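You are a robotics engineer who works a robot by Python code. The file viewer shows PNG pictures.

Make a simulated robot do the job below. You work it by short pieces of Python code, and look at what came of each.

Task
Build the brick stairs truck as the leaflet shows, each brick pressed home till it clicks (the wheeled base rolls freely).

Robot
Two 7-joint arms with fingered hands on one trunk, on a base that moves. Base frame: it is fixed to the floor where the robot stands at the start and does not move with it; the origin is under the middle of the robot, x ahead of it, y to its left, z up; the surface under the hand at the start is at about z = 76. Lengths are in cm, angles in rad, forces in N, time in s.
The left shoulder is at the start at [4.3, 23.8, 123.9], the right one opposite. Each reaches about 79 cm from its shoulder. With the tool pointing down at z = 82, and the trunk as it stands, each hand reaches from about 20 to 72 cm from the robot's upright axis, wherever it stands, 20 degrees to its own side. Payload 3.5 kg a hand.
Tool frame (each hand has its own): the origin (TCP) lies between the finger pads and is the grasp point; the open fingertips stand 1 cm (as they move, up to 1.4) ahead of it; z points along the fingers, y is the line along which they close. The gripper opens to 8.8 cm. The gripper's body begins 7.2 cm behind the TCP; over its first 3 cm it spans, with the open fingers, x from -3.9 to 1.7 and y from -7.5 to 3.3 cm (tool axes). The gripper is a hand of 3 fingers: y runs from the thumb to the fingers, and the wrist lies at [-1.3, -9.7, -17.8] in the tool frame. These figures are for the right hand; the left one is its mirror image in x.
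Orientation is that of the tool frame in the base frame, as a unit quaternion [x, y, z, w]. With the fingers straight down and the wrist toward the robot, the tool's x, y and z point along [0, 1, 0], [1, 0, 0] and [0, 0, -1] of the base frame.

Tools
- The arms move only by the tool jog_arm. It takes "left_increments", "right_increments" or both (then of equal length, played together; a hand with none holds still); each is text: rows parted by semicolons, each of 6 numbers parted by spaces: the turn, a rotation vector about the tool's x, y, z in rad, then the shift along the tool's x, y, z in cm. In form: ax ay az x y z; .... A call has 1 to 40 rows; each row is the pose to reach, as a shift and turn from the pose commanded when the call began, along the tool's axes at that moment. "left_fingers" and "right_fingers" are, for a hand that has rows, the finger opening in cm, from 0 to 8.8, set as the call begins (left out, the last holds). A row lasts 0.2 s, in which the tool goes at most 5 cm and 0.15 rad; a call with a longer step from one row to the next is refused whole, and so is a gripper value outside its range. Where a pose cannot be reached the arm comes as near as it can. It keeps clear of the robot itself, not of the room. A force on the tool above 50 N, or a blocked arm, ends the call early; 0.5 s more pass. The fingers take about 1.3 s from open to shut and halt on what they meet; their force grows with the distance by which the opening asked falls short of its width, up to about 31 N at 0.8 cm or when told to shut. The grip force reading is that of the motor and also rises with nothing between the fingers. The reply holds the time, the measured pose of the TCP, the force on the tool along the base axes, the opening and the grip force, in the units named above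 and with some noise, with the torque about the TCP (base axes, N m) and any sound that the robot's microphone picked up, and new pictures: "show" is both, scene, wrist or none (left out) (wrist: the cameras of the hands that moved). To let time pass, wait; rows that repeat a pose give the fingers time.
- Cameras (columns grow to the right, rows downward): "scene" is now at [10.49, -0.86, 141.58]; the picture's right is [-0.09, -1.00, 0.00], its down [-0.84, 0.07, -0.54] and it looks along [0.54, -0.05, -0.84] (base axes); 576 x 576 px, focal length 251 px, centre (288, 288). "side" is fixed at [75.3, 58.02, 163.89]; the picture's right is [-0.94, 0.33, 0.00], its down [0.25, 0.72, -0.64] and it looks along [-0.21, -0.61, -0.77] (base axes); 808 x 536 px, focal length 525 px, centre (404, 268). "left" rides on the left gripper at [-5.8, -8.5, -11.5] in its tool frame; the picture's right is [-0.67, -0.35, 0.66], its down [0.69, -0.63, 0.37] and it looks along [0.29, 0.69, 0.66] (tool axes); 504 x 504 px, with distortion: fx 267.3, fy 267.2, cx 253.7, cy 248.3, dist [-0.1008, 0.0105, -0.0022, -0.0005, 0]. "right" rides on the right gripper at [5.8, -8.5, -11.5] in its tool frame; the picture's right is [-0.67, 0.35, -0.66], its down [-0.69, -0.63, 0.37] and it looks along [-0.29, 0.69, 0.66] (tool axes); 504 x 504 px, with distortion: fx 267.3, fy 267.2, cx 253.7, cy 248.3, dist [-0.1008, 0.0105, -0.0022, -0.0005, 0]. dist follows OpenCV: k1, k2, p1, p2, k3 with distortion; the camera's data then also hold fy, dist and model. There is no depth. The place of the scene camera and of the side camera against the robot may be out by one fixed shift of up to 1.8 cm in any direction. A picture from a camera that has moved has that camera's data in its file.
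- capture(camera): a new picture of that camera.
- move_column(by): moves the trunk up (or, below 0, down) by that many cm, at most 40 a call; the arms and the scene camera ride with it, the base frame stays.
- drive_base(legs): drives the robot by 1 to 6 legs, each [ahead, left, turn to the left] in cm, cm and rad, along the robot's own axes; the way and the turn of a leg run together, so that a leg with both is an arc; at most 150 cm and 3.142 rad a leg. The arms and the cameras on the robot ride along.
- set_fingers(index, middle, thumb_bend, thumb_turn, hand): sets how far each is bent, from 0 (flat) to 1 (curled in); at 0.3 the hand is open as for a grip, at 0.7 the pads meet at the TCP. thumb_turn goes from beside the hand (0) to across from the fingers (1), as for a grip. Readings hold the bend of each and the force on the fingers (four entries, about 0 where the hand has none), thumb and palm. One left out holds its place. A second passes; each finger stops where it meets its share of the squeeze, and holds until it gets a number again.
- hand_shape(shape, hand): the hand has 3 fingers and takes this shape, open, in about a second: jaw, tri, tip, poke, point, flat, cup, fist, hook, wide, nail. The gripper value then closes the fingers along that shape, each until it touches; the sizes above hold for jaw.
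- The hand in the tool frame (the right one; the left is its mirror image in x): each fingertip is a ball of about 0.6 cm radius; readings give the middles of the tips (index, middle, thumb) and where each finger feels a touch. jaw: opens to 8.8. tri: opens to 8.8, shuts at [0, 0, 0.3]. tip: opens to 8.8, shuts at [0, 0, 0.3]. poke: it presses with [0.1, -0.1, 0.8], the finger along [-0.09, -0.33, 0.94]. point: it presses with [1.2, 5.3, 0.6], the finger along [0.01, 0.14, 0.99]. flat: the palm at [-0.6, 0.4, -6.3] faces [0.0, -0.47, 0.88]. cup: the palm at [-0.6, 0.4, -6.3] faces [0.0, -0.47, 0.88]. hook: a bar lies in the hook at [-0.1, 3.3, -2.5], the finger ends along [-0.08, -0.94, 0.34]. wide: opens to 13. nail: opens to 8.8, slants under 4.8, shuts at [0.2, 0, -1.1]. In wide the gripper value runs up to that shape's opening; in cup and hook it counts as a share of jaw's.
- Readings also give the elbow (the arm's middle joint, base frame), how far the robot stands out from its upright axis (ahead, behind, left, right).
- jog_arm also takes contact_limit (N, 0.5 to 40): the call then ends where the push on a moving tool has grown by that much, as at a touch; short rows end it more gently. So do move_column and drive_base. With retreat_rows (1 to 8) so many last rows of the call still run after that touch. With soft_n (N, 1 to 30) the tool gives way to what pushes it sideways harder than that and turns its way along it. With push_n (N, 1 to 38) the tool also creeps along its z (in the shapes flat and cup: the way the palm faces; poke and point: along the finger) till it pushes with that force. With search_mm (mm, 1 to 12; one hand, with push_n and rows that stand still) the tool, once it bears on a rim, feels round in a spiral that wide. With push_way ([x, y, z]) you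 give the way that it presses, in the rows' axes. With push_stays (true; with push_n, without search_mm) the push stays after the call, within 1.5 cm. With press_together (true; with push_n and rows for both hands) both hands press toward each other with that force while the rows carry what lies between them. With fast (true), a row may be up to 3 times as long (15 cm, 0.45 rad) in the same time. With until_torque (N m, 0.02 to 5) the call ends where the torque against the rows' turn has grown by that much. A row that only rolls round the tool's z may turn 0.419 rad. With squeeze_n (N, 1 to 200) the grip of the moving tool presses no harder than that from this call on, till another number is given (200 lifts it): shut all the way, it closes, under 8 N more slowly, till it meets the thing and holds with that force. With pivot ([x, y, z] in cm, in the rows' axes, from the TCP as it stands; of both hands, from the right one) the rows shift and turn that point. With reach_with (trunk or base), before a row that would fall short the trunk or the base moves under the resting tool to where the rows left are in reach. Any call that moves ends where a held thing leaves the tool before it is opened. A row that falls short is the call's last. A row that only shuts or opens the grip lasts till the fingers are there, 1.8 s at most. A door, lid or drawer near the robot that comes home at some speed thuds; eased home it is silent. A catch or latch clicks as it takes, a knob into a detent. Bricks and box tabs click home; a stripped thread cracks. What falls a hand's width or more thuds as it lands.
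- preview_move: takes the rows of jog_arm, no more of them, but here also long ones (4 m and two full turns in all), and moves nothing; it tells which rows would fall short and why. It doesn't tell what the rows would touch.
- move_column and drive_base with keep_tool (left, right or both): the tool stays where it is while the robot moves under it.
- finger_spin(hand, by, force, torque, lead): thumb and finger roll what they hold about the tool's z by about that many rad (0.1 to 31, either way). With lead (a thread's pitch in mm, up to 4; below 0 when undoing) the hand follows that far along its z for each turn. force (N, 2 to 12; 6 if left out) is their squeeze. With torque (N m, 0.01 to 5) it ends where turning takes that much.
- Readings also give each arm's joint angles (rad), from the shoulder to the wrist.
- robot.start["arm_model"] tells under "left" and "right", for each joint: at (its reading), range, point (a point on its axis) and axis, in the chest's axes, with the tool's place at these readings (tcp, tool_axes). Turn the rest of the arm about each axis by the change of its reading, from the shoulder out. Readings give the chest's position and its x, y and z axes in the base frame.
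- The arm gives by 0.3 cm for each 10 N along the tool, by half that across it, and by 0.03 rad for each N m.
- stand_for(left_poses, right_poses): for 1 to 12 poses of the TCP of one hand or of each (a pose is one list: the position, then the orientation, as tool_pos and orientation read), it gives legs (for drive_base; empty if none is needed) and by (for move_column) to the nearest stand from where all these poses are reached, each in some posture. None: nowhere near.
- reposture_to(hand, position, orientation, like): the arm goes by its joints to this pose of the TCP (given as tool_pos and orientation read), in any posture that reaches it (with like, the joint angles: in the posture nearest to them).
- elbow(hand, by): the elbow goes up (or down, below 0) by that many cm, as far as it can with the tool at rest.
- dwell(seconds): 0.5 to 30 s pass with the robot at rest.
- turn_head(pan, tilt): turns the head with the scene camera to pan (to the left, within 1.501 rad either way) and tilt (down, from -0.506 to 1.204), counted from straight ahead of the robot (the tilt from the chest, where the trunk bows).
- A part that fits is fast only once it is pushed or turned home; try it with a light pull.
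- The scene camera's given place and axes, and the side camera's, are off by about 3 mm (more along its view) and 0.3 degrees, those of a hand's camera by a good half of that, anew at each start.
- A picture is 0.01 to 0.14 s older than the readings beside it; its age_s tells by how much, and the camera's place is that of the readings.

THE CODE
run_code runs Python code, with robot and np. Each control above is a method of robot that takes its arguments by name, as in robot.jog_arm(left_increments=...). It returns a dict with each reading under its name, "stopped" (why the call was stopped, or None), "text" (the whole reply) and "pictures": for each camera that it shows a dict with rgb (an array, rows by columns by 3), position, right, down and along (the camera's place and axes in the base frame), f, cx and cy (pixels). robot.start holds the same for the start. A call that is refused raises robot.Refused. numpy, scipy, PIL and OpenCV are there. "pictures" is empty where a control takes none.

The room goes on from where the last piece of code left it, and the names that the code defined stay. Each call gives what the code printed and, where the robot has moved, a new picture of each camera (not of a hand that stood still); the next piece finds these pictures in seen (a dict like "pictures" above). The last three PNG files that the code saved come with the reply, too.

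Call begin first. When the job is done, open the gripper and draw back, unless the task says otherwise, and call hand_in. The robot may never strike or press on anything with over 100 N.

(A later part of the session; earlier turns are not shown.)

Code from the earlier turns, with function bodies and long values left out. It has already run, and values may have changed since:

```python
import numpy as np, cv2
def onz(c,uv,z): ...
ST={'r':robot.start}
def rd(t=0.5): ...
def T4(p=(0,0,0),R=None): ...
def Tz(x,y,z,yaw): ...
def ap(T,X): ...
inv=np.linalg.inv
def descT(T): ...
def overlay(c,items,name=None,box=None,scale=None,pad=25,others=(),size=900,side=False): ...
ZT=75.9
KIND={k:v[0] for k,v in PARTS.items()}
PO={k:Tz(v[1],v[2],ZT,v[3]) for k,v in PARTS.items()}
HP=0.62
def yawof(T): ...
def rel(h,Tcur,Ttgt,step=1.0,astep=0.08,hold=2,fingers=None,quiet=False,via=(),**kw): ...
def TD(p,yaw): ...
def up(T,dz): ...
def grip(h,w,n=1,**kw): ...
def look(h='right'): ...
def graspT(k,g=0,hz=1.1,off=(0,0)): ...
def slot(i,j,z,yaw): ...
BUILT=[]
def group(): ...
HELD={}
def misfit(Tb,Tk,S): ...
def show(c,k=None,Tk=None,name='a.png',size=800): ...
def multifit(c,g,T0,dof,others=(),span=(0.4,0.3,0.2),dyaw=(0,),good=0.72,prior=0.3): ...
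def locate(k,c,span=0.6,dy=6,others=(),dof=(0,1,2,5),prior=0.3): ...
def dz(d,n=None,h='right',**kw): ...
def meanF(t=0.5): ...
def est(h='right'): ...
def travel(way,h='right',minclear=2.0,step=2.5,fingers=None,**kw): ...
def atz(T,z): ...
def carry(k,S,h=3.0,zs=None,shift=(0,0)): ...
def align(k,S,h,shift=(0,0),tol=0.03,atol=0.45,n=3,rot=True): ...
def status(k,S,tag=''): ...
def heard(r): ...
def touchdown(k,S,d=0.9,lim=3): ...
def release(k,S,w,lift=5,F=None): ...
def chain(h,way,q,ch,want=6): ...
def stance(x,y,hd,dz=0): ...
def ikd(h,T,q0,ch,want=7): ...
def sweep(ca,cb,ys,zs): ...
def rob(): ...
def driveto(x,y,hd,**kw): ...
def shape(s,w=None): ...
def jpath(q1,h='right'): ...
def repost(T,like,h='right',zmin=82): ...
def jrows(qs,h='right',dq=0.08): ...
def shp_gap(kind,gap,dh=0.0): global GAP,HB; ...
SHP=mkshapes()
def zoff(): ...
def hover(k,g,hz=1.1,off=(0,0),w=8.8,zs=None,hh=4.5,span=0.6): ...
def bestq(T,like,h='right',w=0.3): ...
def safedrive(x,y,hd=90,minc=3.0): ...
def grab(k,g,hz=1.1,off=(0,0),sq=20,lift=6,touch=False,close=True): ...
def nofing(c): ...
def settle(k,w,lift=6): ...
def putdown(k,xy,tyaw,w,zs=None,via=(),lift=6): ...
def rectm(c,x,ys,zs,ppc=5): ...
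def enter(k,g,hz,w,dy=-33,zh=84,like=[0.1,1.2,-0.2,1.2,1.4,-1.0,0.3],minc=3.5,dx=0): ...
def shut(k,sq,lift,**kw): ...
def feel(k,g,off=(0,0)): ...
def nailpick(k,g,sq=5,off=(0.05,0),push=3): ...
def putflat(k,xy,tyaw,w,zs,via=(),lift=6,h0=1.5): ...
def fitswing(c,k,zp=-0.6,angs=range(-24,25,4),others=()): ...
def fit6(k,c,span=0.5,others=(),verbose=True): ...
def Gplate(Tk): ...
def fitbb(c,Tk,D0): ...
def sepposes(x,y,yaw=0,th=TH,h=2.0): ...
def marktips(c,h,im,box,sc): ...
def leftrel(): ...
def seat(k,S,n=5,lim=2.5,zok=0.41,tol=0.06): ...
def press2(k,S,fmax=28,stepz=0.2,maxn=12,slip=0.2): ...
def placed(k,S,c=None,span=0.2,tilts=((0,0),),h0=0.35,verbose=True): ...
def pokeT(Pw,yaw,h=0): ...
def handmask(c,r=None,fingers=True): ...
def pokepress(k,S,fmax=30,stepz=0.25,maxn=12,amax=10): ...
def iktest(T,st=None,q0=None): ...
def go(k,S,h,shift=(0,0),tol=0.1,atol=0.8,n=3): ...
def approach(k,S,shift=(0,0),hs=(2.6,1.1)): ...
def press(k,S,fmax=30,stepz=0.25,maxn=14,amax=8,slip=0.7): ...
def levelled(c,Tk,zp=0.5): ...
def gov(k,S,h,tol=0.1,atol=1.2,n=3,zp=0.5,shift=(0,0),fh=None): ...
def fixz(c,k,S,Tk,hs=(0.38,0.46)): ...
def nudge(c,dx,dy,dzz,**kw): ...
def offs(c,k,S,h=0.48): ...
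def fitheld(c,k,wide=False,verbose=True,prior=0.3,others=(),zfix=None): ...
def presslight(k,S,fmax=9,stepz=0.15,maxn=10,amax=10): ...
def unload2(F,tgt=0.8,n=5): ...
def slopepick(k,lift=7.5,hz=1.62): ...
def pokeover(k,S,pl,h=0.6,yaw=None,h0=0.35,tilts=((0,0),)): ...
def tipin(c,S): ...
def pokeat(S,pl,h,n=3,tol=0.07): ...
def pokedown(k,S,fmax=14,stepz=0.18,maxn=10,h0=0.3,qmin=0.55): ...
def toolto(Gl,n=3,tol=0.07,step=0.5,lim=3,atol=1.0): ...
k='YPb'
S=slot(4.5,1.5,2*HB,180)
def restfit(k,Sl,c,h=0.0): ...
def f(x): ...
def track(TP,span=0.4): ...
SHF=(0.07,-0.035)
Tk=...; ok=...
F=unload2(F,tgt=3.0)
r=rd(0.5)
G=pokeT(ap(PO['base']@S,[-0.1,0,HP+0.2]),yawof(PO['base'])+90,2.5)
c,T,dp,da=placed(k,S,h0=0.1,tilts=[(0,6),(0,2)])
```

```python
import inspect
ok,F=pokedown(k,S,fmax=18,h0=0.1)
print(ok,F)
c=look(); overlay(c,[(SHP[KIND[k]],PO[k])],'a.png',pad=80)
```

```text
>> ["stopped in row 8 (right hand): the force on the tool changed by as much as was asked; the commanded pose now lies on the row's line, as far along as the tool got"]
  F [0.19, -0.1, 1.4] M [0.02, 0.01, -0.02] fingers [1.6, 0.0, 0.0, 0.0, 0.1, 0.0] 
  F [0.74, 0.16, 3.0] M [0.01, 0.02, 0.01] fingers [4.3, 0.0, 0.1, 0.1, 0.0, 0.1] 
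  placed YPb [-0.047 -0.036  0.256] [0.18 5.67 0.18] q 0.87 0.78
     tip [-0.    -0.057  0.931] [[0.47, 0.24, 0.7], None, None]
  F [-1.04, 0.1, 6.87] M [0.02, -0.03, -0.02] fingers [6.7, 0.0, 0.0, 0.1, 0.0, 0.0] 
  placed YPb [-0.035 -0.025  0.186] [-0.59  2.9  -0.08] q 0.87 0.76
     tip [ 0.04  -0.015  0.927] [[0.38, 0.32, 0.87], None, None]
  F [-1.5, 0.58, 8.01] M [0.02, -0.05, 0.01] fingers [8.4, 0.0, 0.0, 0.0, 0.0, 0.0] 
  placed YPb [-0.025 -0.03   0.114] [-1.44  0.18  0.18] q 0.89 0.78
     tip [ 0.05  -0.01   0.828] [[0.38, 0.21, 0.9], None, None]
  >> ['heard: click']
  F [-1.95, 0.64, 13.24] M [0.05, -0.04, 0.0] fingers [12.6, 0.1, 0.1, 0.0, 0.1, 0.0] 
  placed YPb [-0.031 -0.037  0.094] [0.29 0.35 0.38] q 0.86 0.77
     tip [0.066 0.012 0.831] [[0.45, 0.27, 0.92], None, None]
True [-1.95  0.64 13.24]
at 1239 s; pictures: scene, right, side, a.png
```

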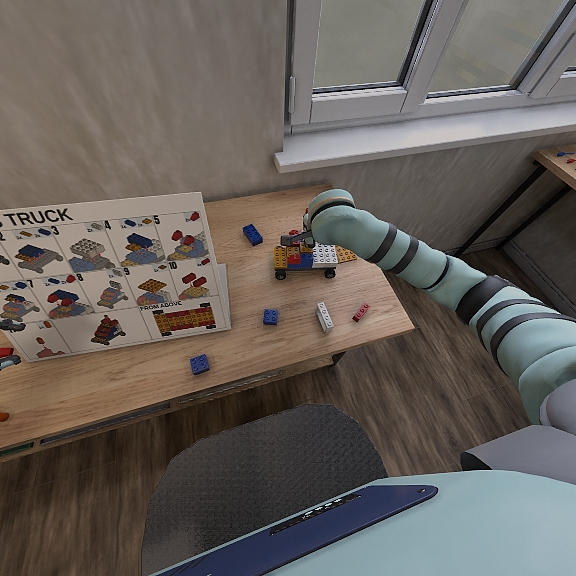

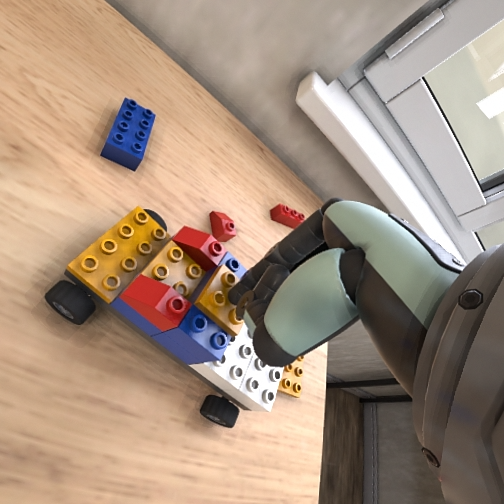

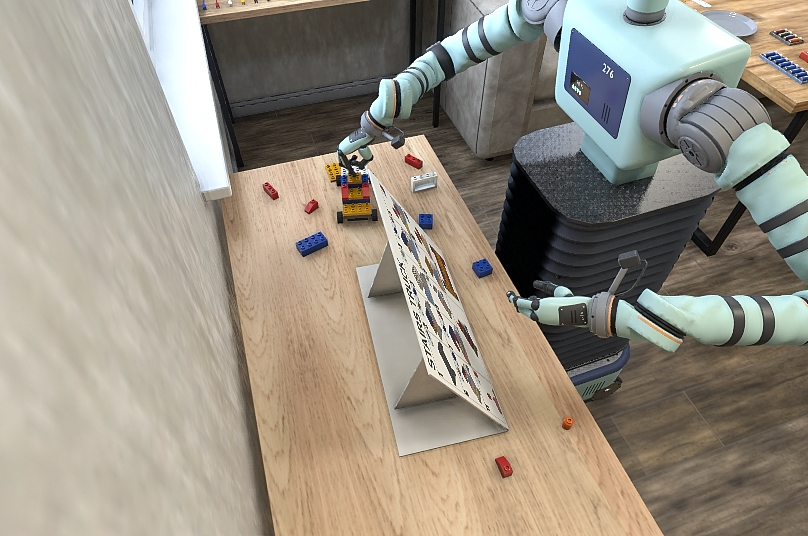

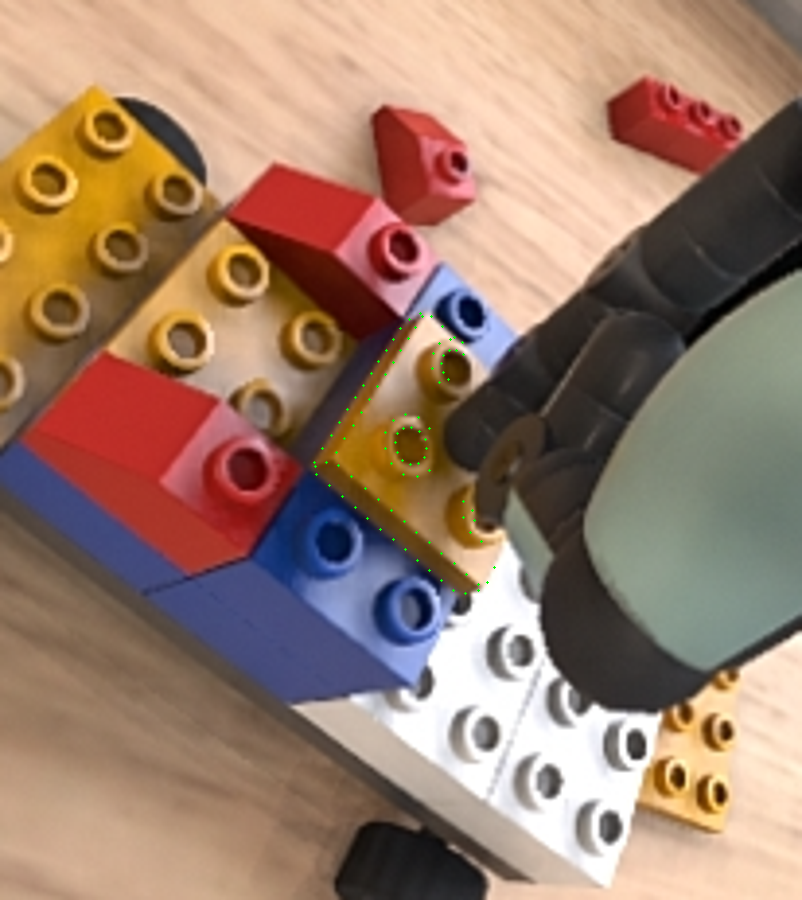

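```python
F=unload2(F); r=dz(-1.0,4); r=dz(-5,4)
c,T,dp,da=placed(k,S,h0=0)
BUILT.append((k,S)); PO[k]=PO['base']@S
overlay(c,[(s_,PO['base']@T_) for s_,T_ in group()],'a.png',pad=40)
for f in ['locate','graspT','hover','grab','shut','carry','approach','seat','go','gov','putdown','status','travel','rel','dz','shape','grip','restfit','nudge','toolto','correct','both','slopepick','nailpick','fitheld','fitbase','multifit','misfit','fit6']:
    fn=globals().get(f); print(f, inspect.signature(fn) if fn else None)
print(KIND, list(SHP.keys()))
```

```text
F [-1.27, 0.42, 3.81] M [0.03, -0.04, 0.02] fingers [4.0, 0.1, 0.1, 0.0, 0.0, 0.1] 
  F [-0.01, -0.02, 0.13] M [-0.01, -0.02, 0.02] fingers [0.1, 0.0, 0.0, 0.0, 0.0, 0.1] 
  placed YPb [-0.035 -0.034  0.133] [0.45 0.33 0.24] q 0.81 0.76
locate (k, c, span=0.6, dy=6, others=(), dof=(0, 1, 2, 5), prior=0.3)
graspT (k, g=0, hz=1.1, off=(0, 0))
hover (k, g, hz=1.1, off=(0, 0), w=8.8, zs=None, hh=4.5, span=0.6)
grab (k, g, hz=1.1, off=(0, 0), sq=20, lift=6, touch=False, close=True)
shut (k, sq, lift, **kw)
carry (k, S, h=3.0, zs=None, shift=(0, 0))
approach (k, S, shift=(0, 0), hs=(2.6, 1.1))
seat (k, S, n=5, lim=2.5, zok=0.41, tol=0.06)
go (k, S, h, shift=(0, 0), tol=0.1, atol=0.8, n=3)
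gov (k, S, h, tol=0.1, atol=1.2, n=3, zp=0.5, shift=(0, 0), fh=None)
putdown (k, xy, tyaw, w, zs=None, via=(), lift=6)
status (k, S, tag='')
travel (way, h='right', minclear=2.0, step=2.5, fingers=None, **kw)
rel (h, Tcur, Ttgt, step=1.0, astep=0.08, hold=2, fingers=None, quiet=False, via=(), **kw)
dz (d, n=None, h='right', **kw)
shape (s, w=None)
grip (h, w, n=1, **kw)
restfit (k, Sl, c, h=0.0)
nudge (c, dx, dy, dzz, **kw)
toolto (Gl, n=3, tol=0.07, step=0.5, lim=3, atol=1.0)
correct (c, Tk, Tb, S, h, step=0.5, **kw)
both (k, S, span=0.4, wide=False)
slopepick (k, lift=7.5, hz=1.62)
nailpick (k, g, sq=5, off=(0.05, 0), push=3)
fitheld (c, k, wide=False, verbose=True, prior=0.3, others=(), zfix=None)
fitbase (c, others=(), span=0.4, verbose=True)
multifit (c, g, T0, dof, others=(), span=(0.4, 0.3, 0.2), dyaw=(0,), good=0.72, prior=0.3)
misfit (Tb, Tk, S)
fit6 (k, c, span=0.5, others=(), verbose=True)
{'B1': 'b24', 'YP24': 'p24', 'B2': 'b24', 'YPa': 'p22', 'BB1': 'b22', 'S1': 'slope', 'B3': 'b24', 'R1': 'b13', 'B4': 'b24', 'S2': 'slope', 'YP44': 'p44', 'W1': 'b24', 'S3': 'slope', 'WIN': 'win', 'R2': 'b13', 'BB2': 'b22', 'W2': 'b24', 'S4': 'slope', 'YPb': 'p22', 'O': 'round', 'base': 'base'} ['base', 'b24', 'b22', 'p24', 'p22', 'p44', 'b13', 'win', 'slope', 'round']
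at 1245 s; pictures: scene, right, side, a.png
```

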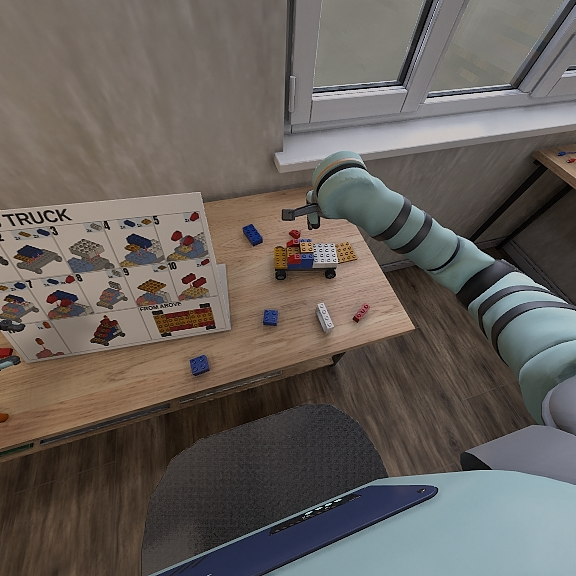

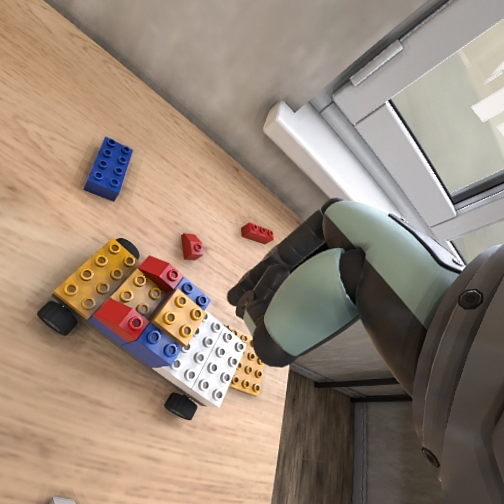

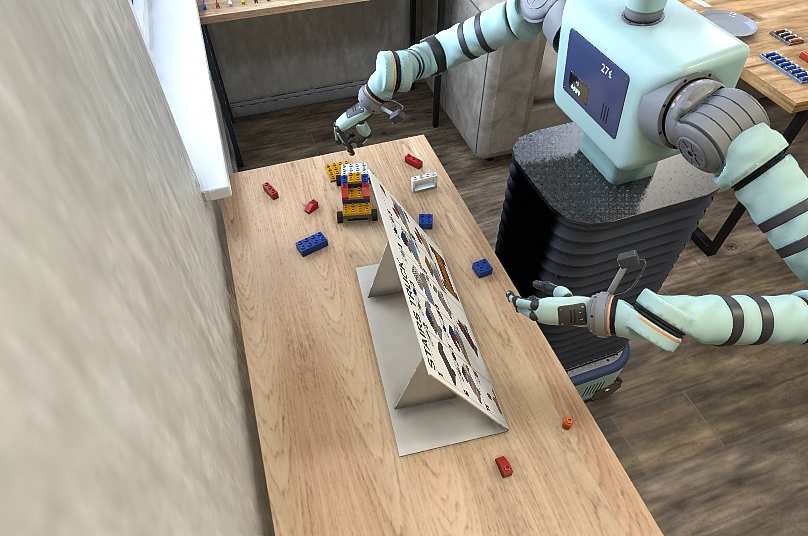

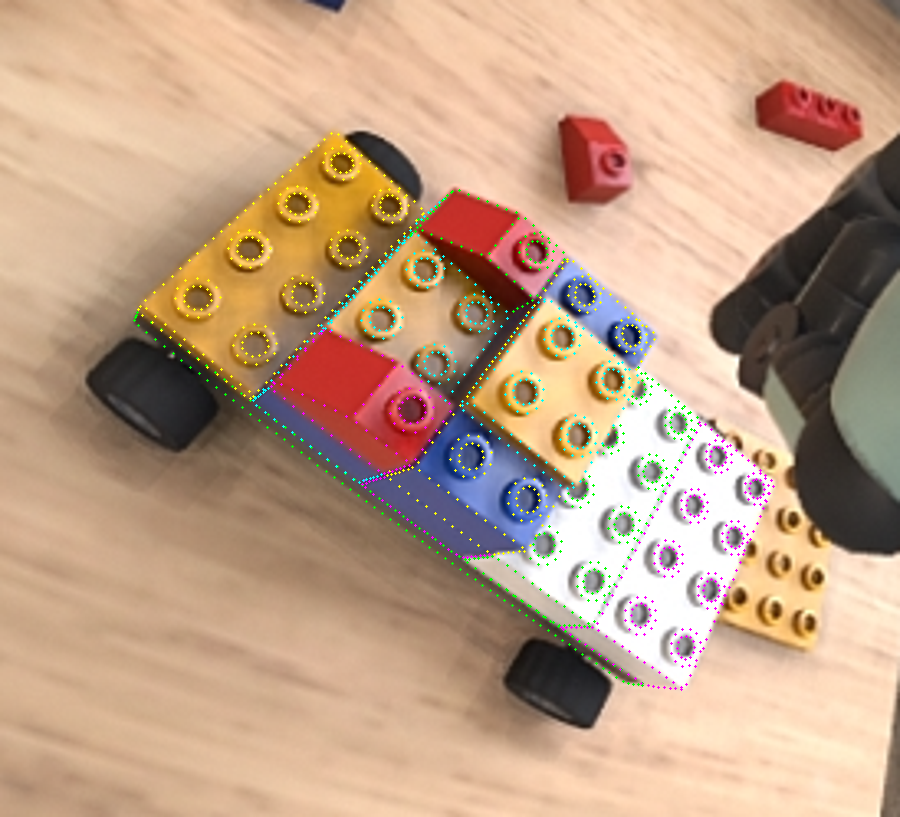

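```python
cs=seen['scene']
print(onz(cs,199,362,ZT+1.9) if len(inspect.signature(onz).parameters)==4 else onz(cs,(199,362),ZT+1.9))
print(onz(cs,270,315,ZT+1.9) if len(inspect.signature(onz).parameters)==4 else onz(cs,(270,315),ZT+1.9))
for kk in ['BB1','BB2','base','WIN','R2','B1','S2']: print(kk,descT(PO[kk]))
print(descT(est()), yawof(est())-90)
overlay(cs,[(SHP['b22'],PO['BB1']),(SHP['b22'],PO['BB2'])],'a.png',pad=25)
print(vars(SHP['b22']).keys(), SHP['b22'].v if hasattr(SHP['b22'],'v') else None, SHP['b24'].v)
```

```text
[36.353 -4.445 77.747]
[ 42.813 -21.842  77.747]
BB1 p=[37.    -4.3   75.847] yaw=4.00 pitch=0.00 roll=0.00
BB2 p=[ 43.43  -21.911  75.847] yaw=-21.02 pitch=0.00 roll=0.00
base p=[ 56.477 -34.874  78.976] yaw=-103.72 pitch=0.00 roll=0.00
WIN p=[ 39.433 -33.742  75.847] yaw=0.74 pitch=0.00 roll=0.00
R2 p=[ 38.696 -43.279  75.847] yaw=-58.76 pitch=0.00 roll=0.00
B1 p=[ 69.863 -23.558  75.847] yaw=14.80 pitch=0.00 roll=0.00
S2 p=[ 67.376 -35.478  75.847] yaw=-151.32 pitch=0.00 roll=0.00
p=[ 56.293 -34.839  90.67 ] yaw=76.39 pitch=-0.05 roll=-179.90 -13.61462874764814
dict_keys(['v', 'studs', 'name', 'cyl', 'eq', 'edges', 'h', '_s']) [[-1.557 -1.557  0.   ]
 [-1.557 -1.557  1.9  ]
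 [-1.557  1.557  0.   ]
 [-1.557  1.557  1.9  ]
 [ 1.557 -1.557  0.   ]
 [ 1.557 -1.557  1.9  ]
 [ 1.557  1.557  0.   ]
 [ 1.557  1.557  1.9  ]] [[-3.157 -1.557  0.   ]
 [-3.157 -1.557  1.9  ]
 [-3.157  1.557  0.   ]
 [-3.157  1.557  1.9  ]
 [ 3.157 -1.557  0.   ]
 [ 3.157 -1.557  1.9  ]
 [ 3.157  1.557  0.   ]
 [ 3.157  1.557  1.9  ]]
at 1245 s; pictures: a.png
```

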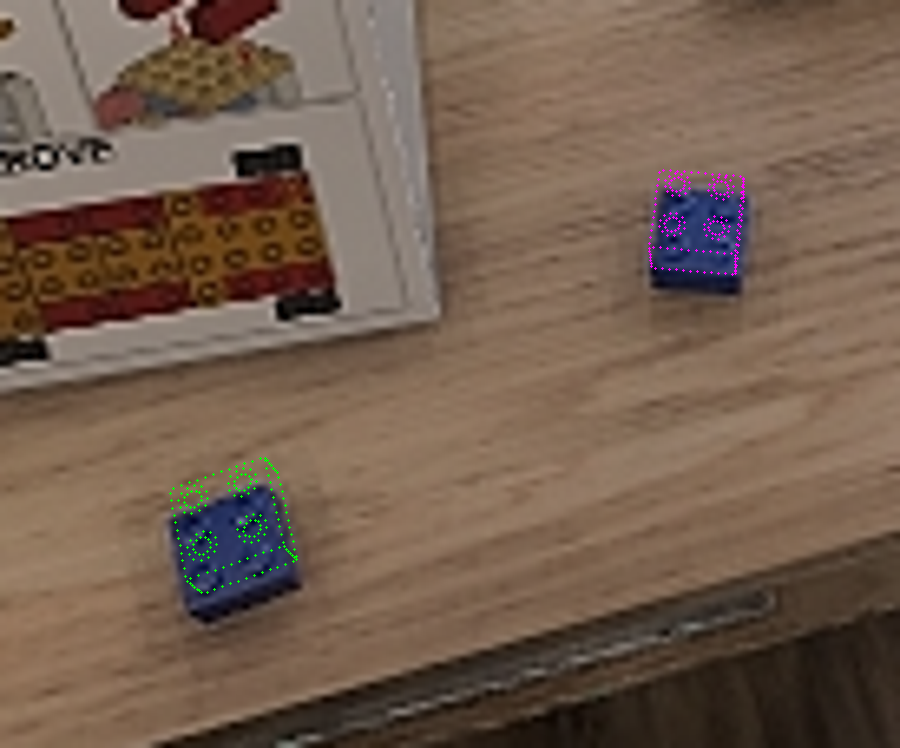

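```python
k='BB1'; PO[k]=Tz([36.6,-4.4,ZT],4)
print(descT(PO[k]))
r=dz(-2,2)
shape('tri',6.0)
G=graspT(k,90,1.2); iktest(up(G,4.5)); iktest(G)
c=hover(k,90,hz=1.2,w=6.0,zs=92,span=1.0)
print(descT(PO[k]))
c=look(); overlay(c,[(SHP['b22'],PO[k])],'a.png',pad=50,size=600)
```

```text
Traceback (most recent call last):
  File "code184", line 1, in <module>
    k='BB1'; PO[k]=Tz([36.6,-4.4,ZT],4)
                   ~~^^^^^^^^^^^^^^^^^^
TypeError: Tz() missing 2 required positional arguments: 'z' and 'yaw'
at 1245 s; pictures: none, as the robot has not moved
```

```python
k='BB1'; PO[k]=Tz(36.6,-4.4,ZT,4)
print(descT(PO[k]))
r=dz(-2,2)
shape('tri',6.0)
G=graspT(k,90,1.2); iktest(up(G,4.5)); iktest(G)
c=hover(k,90,hz=1.2,w=6.0,zs=92,span=1.0)
print(descT(PO[k]))
c=look(); overlay(c,[(SHP['b22'],PO[k])],'a.png',pad=50,size=600)
```

```text
p=[36.6   -4.4   75.847] yaw=4.00 pitch=0.00 roll=0.00
   None yaw -266 [ 0.92  0.36 -1.08  1.86  1.38 -1.36  0.19] e 0.00 leaf 8.5 wall 45.2
   None yaw -266 [ 0.8   0.31 -1.06  1.77  1.3  -1.33  0.04] e 0.00 leaf 6.3 wall 45.2
path: leaflet 3.0 wall 27.8 table 14.4 ikerr 0.00 q [ 0.95  0.37 -1.11  1.86  1.38 -1.31  0.2 ]
travel -> [36.42, -4.31, 81.78] F [0.2, 0.5, -0.8] q [ 0.77  0.25 -0.93  1.87  1.36 -1.57  0.16] clear [8.6, 13.0, 45.6, 10.1] 
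BB1 p=[36.902 -4.544 75.847] yaw=5.06 pitch=0.00 roll=0.00 q 0.86 moved [ 0.302 -0.144  0.   ] 1.06
p=[36.902 -4.544 75.847] yaw=5.06 pitch=0.00 roll=0.00
at 1254 s; pictures: scene, right, side, h.png, a.png
```

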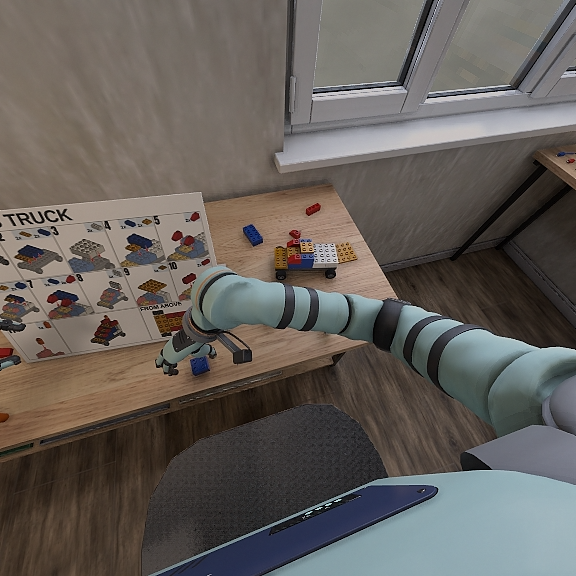

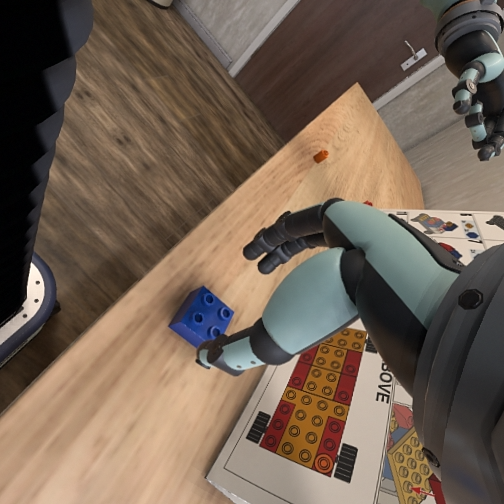

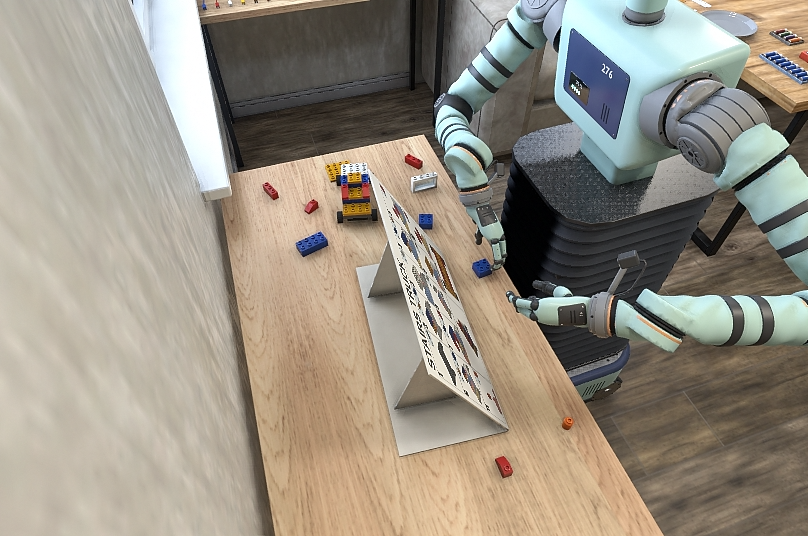

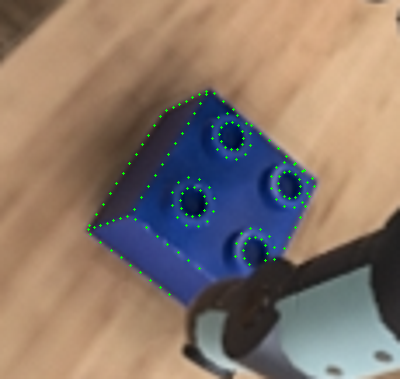

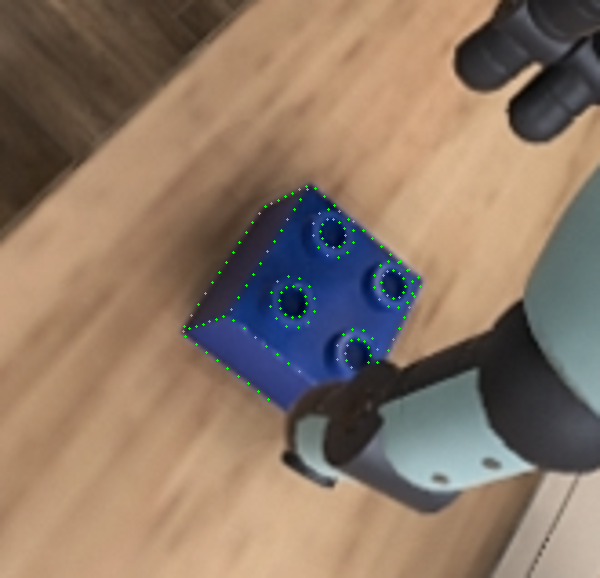

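```python
c=grab(k,90,hz=1.3,sq=15,lift=5)
print(HELD[k].round(2))
Tt=PO['BB2']@T4((3.9,0,0))
Gt=TD(Tt[:3,3]+[0,0,1.3+3.0],69)
r=travel([TD((37,-15,84),85),atz(Gt,84),Gt])
c=look(); Tk=fitheld(c,k); locate('BB2',c,others=[(SHP['b22'],Tk)])
overlay(c,[(SHP['b22'],Tk),(SHP['b22'],PO['BB2'])],'a.png',pad=50,size=700)
```

```text
BB1 p=[36.902 -4.543 75.847] yaw=5.06 pitch=0.00 roll=0.00 q 0.87 moved [0.001 0.001 0.   ] -0.00
BB1 p=[37.047 -4.59  75.847] yaw=5.15 pitch=0.00 roll=0.00 q 0.80 moved [ 0.145 -0.048  0.   ] 0.09
BB1 p=[36.907 -4.607 75.847] yaw=4.67 pitch=0.00 roll=0.00 q 0.77 moved [-0.14  -0.017  0.   ] -0.48
BB1 p=[36.922 -4.647 75.847] yaw=4.79 pitch=0.00 roll=0.00 q 0.77 moved [ 0.014 -0.04   0.   ] 0.13
z samples [77.42 77.53 77.4  77.45 77.37 77.54] tcp above table 1.60 off (array([0.072, 0.038, 0.047]), array([ 0.045, -0.038,  0.275]))
grip 0 2.52 [7.2, 7.5, 0.0, 0.0, 14.6, 0.0] [[0.8, 1.39, 0.31], [-0.7, 1.38, 0.27], [-0.02, -1.73, 0.14]] [0.06, 0.06, 0.13] [[0.79, 1.7, 0.29], [-0.72, 1.69, 0.3], [0.02, -2.23, 0.25]]
BB1 p=[36.9   -4.856 75.847] yaw=3.58 pitch=0.00 roll=0.00 q 0.82 moved [-0.021 -0.209  0.   ] -1.21
  in tool [-0.041 -0.172  1.603]
held BB1 in tool [-0.059 -0.122  1.649] up [ 0.002 -0.01  -1.   ] change [ 0.017  0.051 -0.046] [ 0.52 -0.04  0.06] q 0.86
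[[-1.   -0.02  0.   -0.06]
 [-0.02  1.   -0.01 -0.12]
 [-0.   -0.01 -1.    1.65]
 [ 0.    0.    0.    1.  ]]
path: leaflet 3.4 wall 38.9 table 9.8 ikerr 0.00 q [ 0.52  0.58 -0.52  1.89  1.41 -1.5   0.03]
travel -> [47.29, -23.1, 80.11] F [-0.4, 0.8, 0.2] q [ 0.56  0.64 -0.59  1.9   1.42 -1.43  0.05] clear [4.7, 16.0, 38.6, 13.0] 
held BB1 in tool [-0.008 -0.097  1.691] up [-0.018 -0.011 -1.   ] change [-0.051  0.024 -0.041] [ 0.01  1.12 -1.61] q 0.83
BB2 p=[ 43.431 -21.772  75.851] yaw=-21.37 pitch=0.00 roll=0.00 q 0.81 moved [0.001 0.139 0.004] -0.34
at 1265 s; pictures: scene, right, side, h.png, a.png
```

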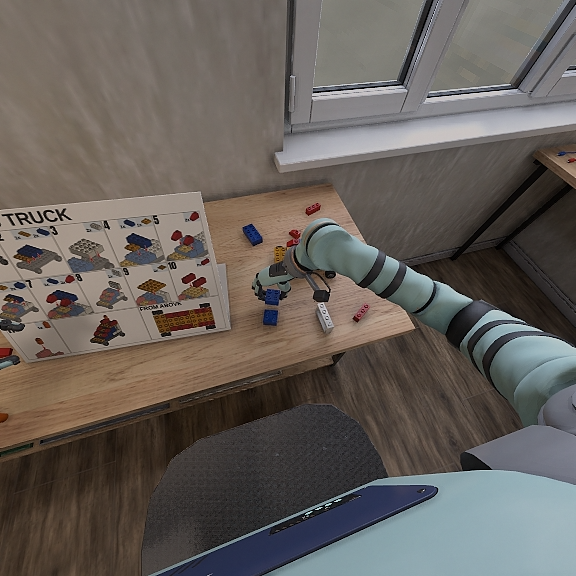

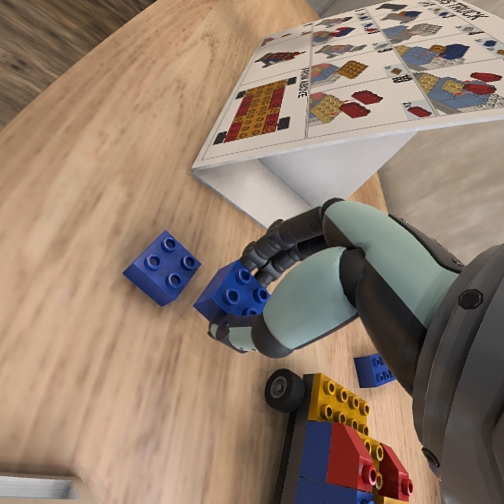

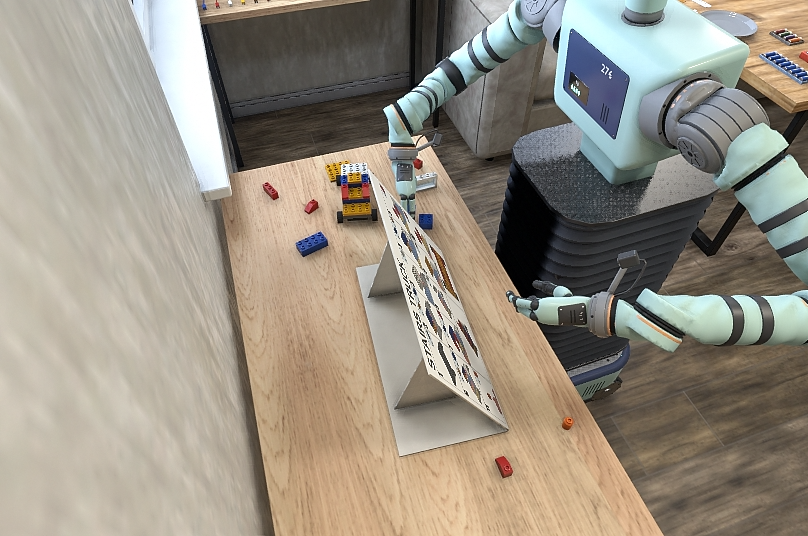

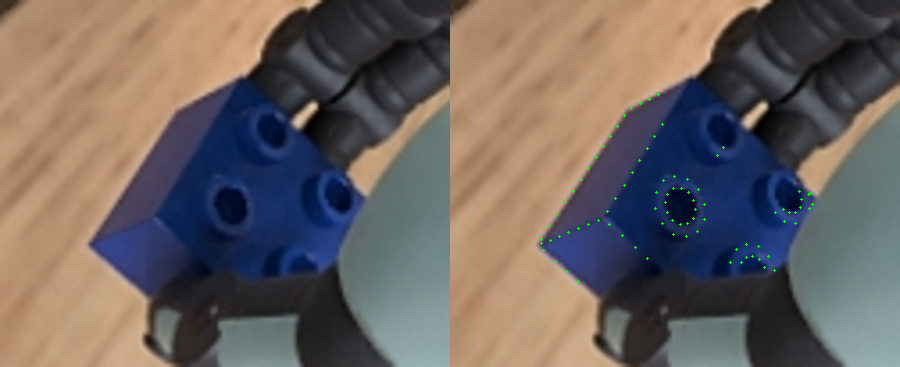

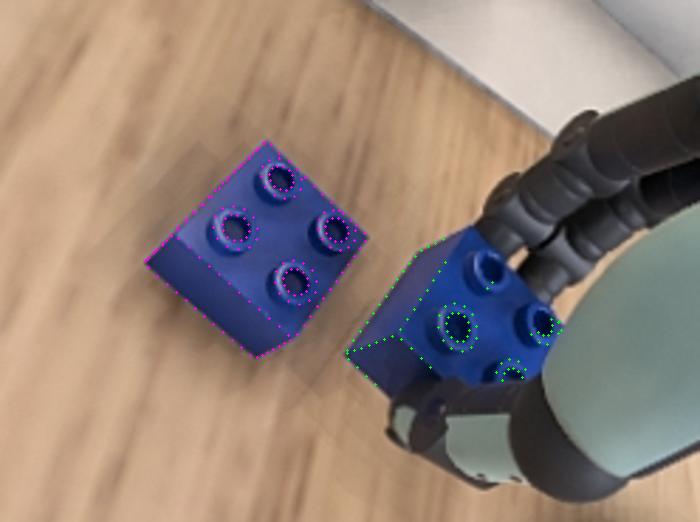

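```python
def pairstat(verbose=True):
    c=look(); Tk=fitheld(c,'BB1',verbose=False,others=[(SHP['b22'],PO['BB2'])])
    T,q=multifit(c,SHP['b22'],PO['BB2'],(0,1,5),[(SHP['b22'],Tk)],span=(0.3,0.3,0),dyaw=(-2,0,2)); PO['BB2']=T
    dp,da=misfit(T,Tk,np.eye(4)); print('  pair',dp,da.round(2),'q %.2f %.2f'%(ST['qk'],q)); return c,Tk,dp,da
for tgt in [(3.5,0,1.0),(3.3,0,0.2),(3.2,0,0.15)]:
    c,Tk,dp,da=pairstat()
    r=rel('right',c['tool'],PO['BB2']@T4(tgt)@inv(Tk)@c['tool'],step=0.4,quiet=True,contact_limit=3); print(r['stopped'])
c,Tk,dp,da=pairstat()
overlay(c,[(SHP['b22'],Tk),(SHP['b22'],PO['BB2'])],'a.png',pad=30,size=600,side=True)
```

```text
pair [ 3.983 -0.001  2.65 ] [ 0.61  1.18 -1.89] q 0.82 0.80
None
  pair [3.52  0.018 0.853] [-0.48 -0.35  1.72] q 0.84 0.49
None
  pair [ 3.296 -0.081  0.214] [-0.27  0.32 -0.67] q 0.84 0.65
None
  pair [ 3.167 -0.014  0.257] [0.2  0.16 0.21] q 0.85 0.67
at 1269 s; pictures: scene, right, side, a.png
```

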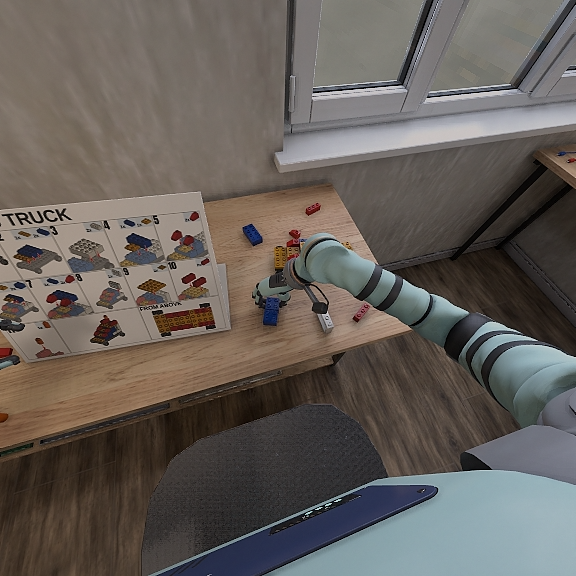

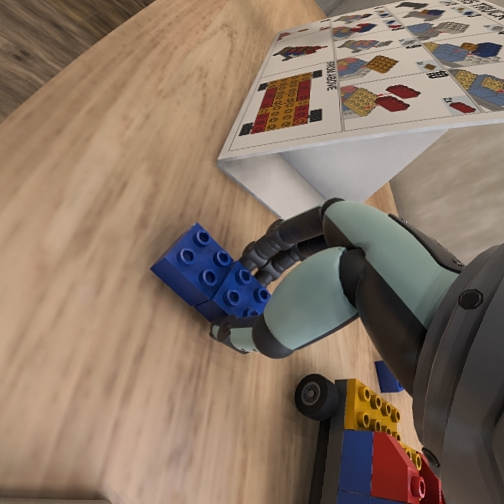

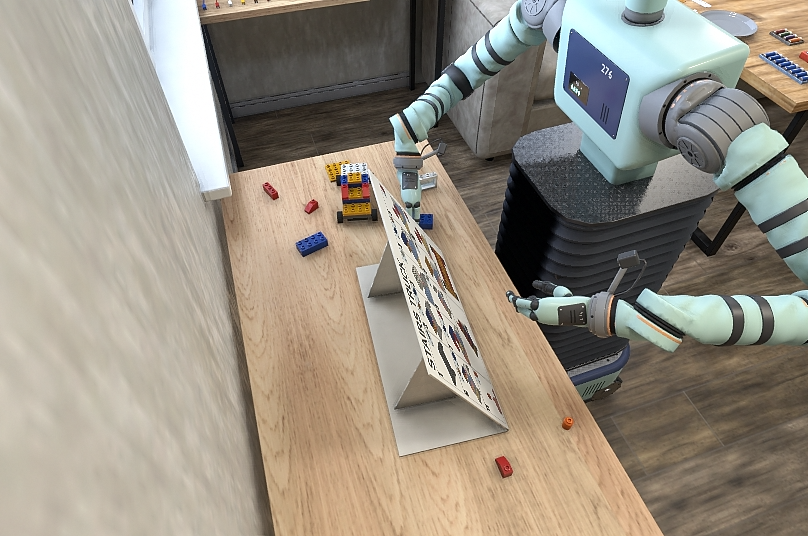

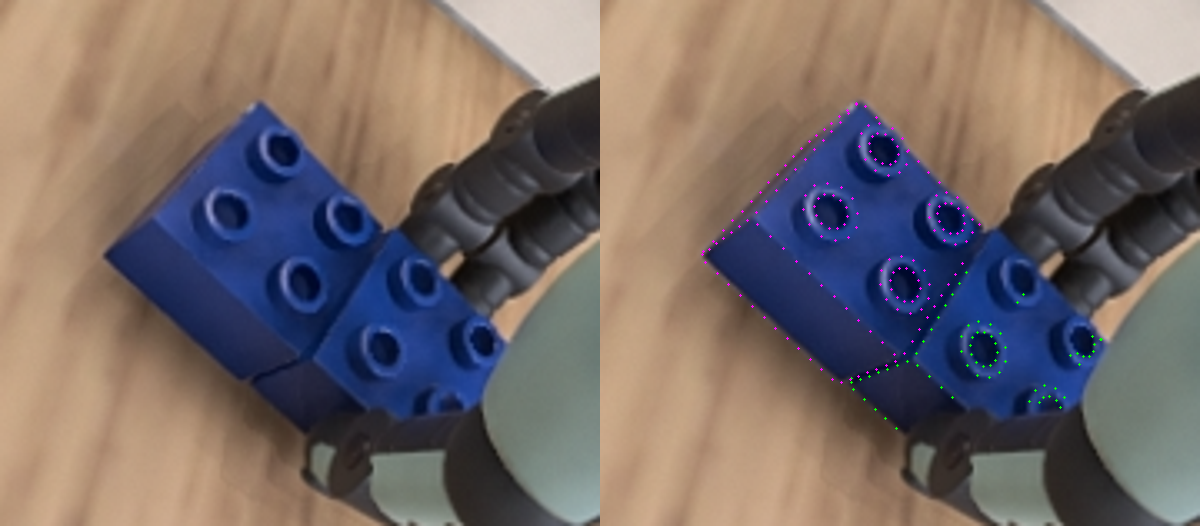

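```python
r=dz(0.45,9,contact_limit=1.5); F=meanF()
c,Tk,dp,da=pairstat()
overlay(c,[(SHP['b22'],Tk),(SHP['b22'],PO['BB2'])],'a.png',pad=30,size=600,side=True)
```

```text
>> ["stopped in row 9 (right hand): the force on the tool changed by as much as was asked; the commanded pose now lies on the row's line, as far along as the tool got"]
  F [0.15, 0.11, 1.15] M [0.01, 0.01, -0.02] fingers [7.6, 7.4, 0.1, 0.0, 14.8, 0.0] 
  pair [ 3.278  0.124 -0.247] [ 0.71 -0.1  -0.02] q 0.80 0.68
at 1272 s; pictures: scene, right, side, a.png
```

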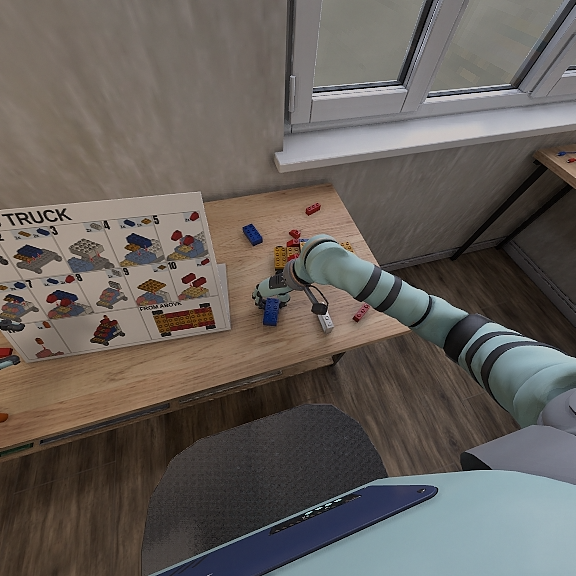

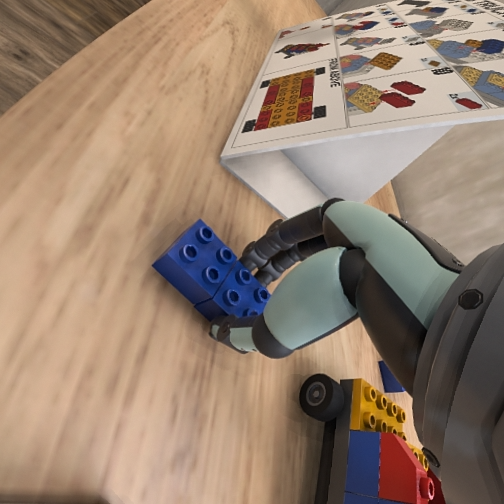

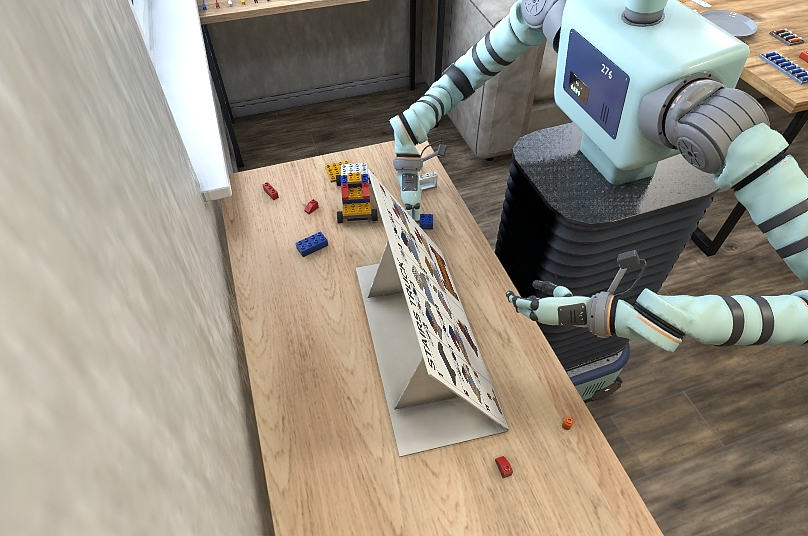

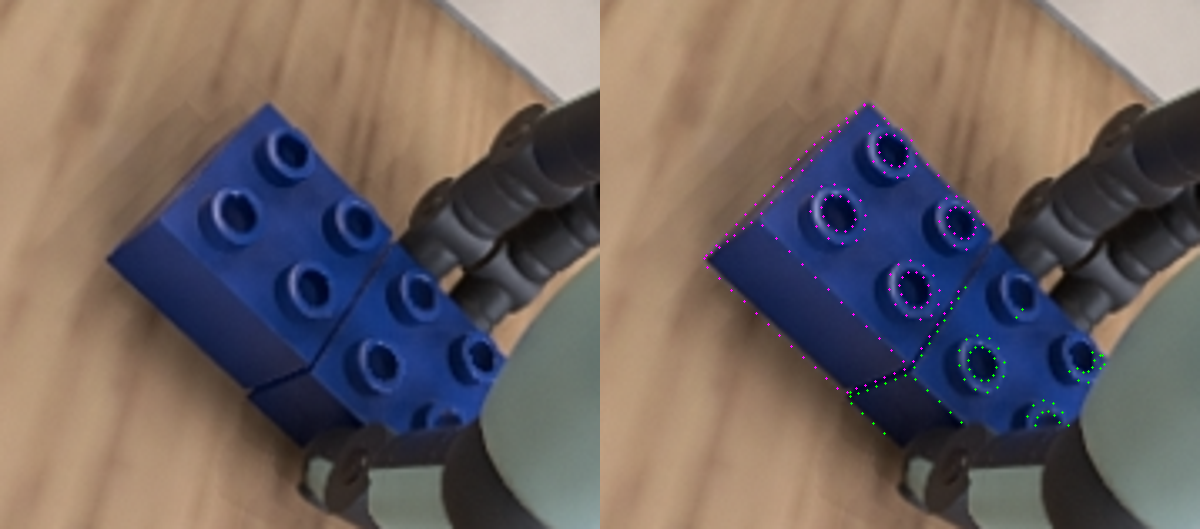

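```python
def pairflat(c=None,n=2):
    c=c or look(); cc=c
    for it in range(n):
        for a,b in (('BB1','BB2'),('BB2','BB1')):
            T,q=multifit(cc,SHP['b22'],PO[a],(0,1,5),[(SHP['b22'],PO[b])],span=(0.2,0.2,0),dyaw=(0,)); PO[a]=T; ST['q'+a]=q
    dp,da=misfit(PO['BB2'],PO['BB1'],np.eye(4)); print('  pairflat',dp,da.round(2),'q %.2f %.2f'%(ST['qBB1'],ST['qBB2'])); return c,dp,da
T,q=multifit(c,SHP['b22'],PO['BB2'],(0,1,2,5),[(SHP['b22'],Tk)],span=(0.3,0.3,0.3)); print(descT(T),q); PO['BB2']=T
PO['BB1']=T@T4((3.2,0,0))
for i in range(2): c,dp,da=pairflat()
overlay(c,[(SHP['b22'],PO['BB1']),(SHP['b22'],PO['BB2'])],'a.png',pad=30,size=600,side=True)
```

```text
p=[ 43.282 -21.762  75.696] yaw=-21.84 pitch=0.00 roll=0.00 0.7766832836942208
  pairflat [ 3.213 -0.093  0.   ] [ 0.    0.   -0.38] q 0.81 0.77
  pairflat [ 3.213 -0.095  0.   ] [ 0.    0.   -0.38] q 0.82 0.78
at 1272 s; pictures: a.png
```

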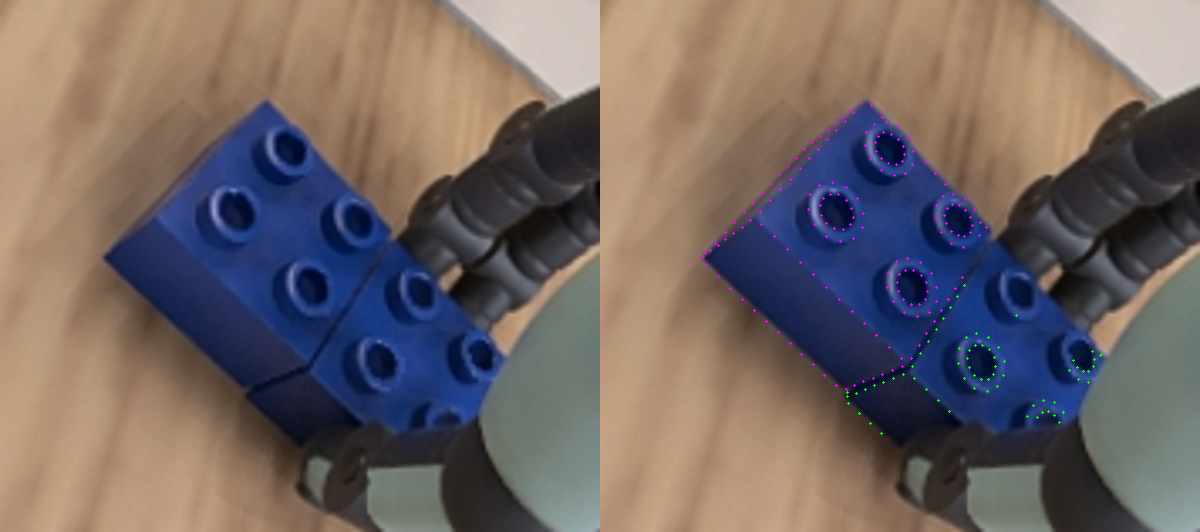

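```python
for it in range(5):
    if abs(dp[1])<0.03: break
    d=PO['BB2'][:3,:3]@np.array([0,-dp[1],0.01])
    r=rel('right',c['tool'],T4(d)@c['tool'],step=0.3,quiet=True); F=meanF()
    PO['BB1']=T4(d*[1,1,0])@PO['BB1']
    c,dp,da=pairflat()
overlay(c,[(SHP['b22'],PO['BB1']),(SHP['b22'],PO['BB2'])],'a.png',pad=30,size=600,side=True)
```

```text
F [0.08, -0.59, 1.13] M [0.0, 0.02, 0.03] fingers [7.4, 7.3, 0.0, 0.0, 15.1, 0.0] 
  pairflat [ 3.167 -0.016  0.   ] [0.   0.   0.29] q 0.77 0.74
at 1273 s; pictures: scene, side, a.png
```

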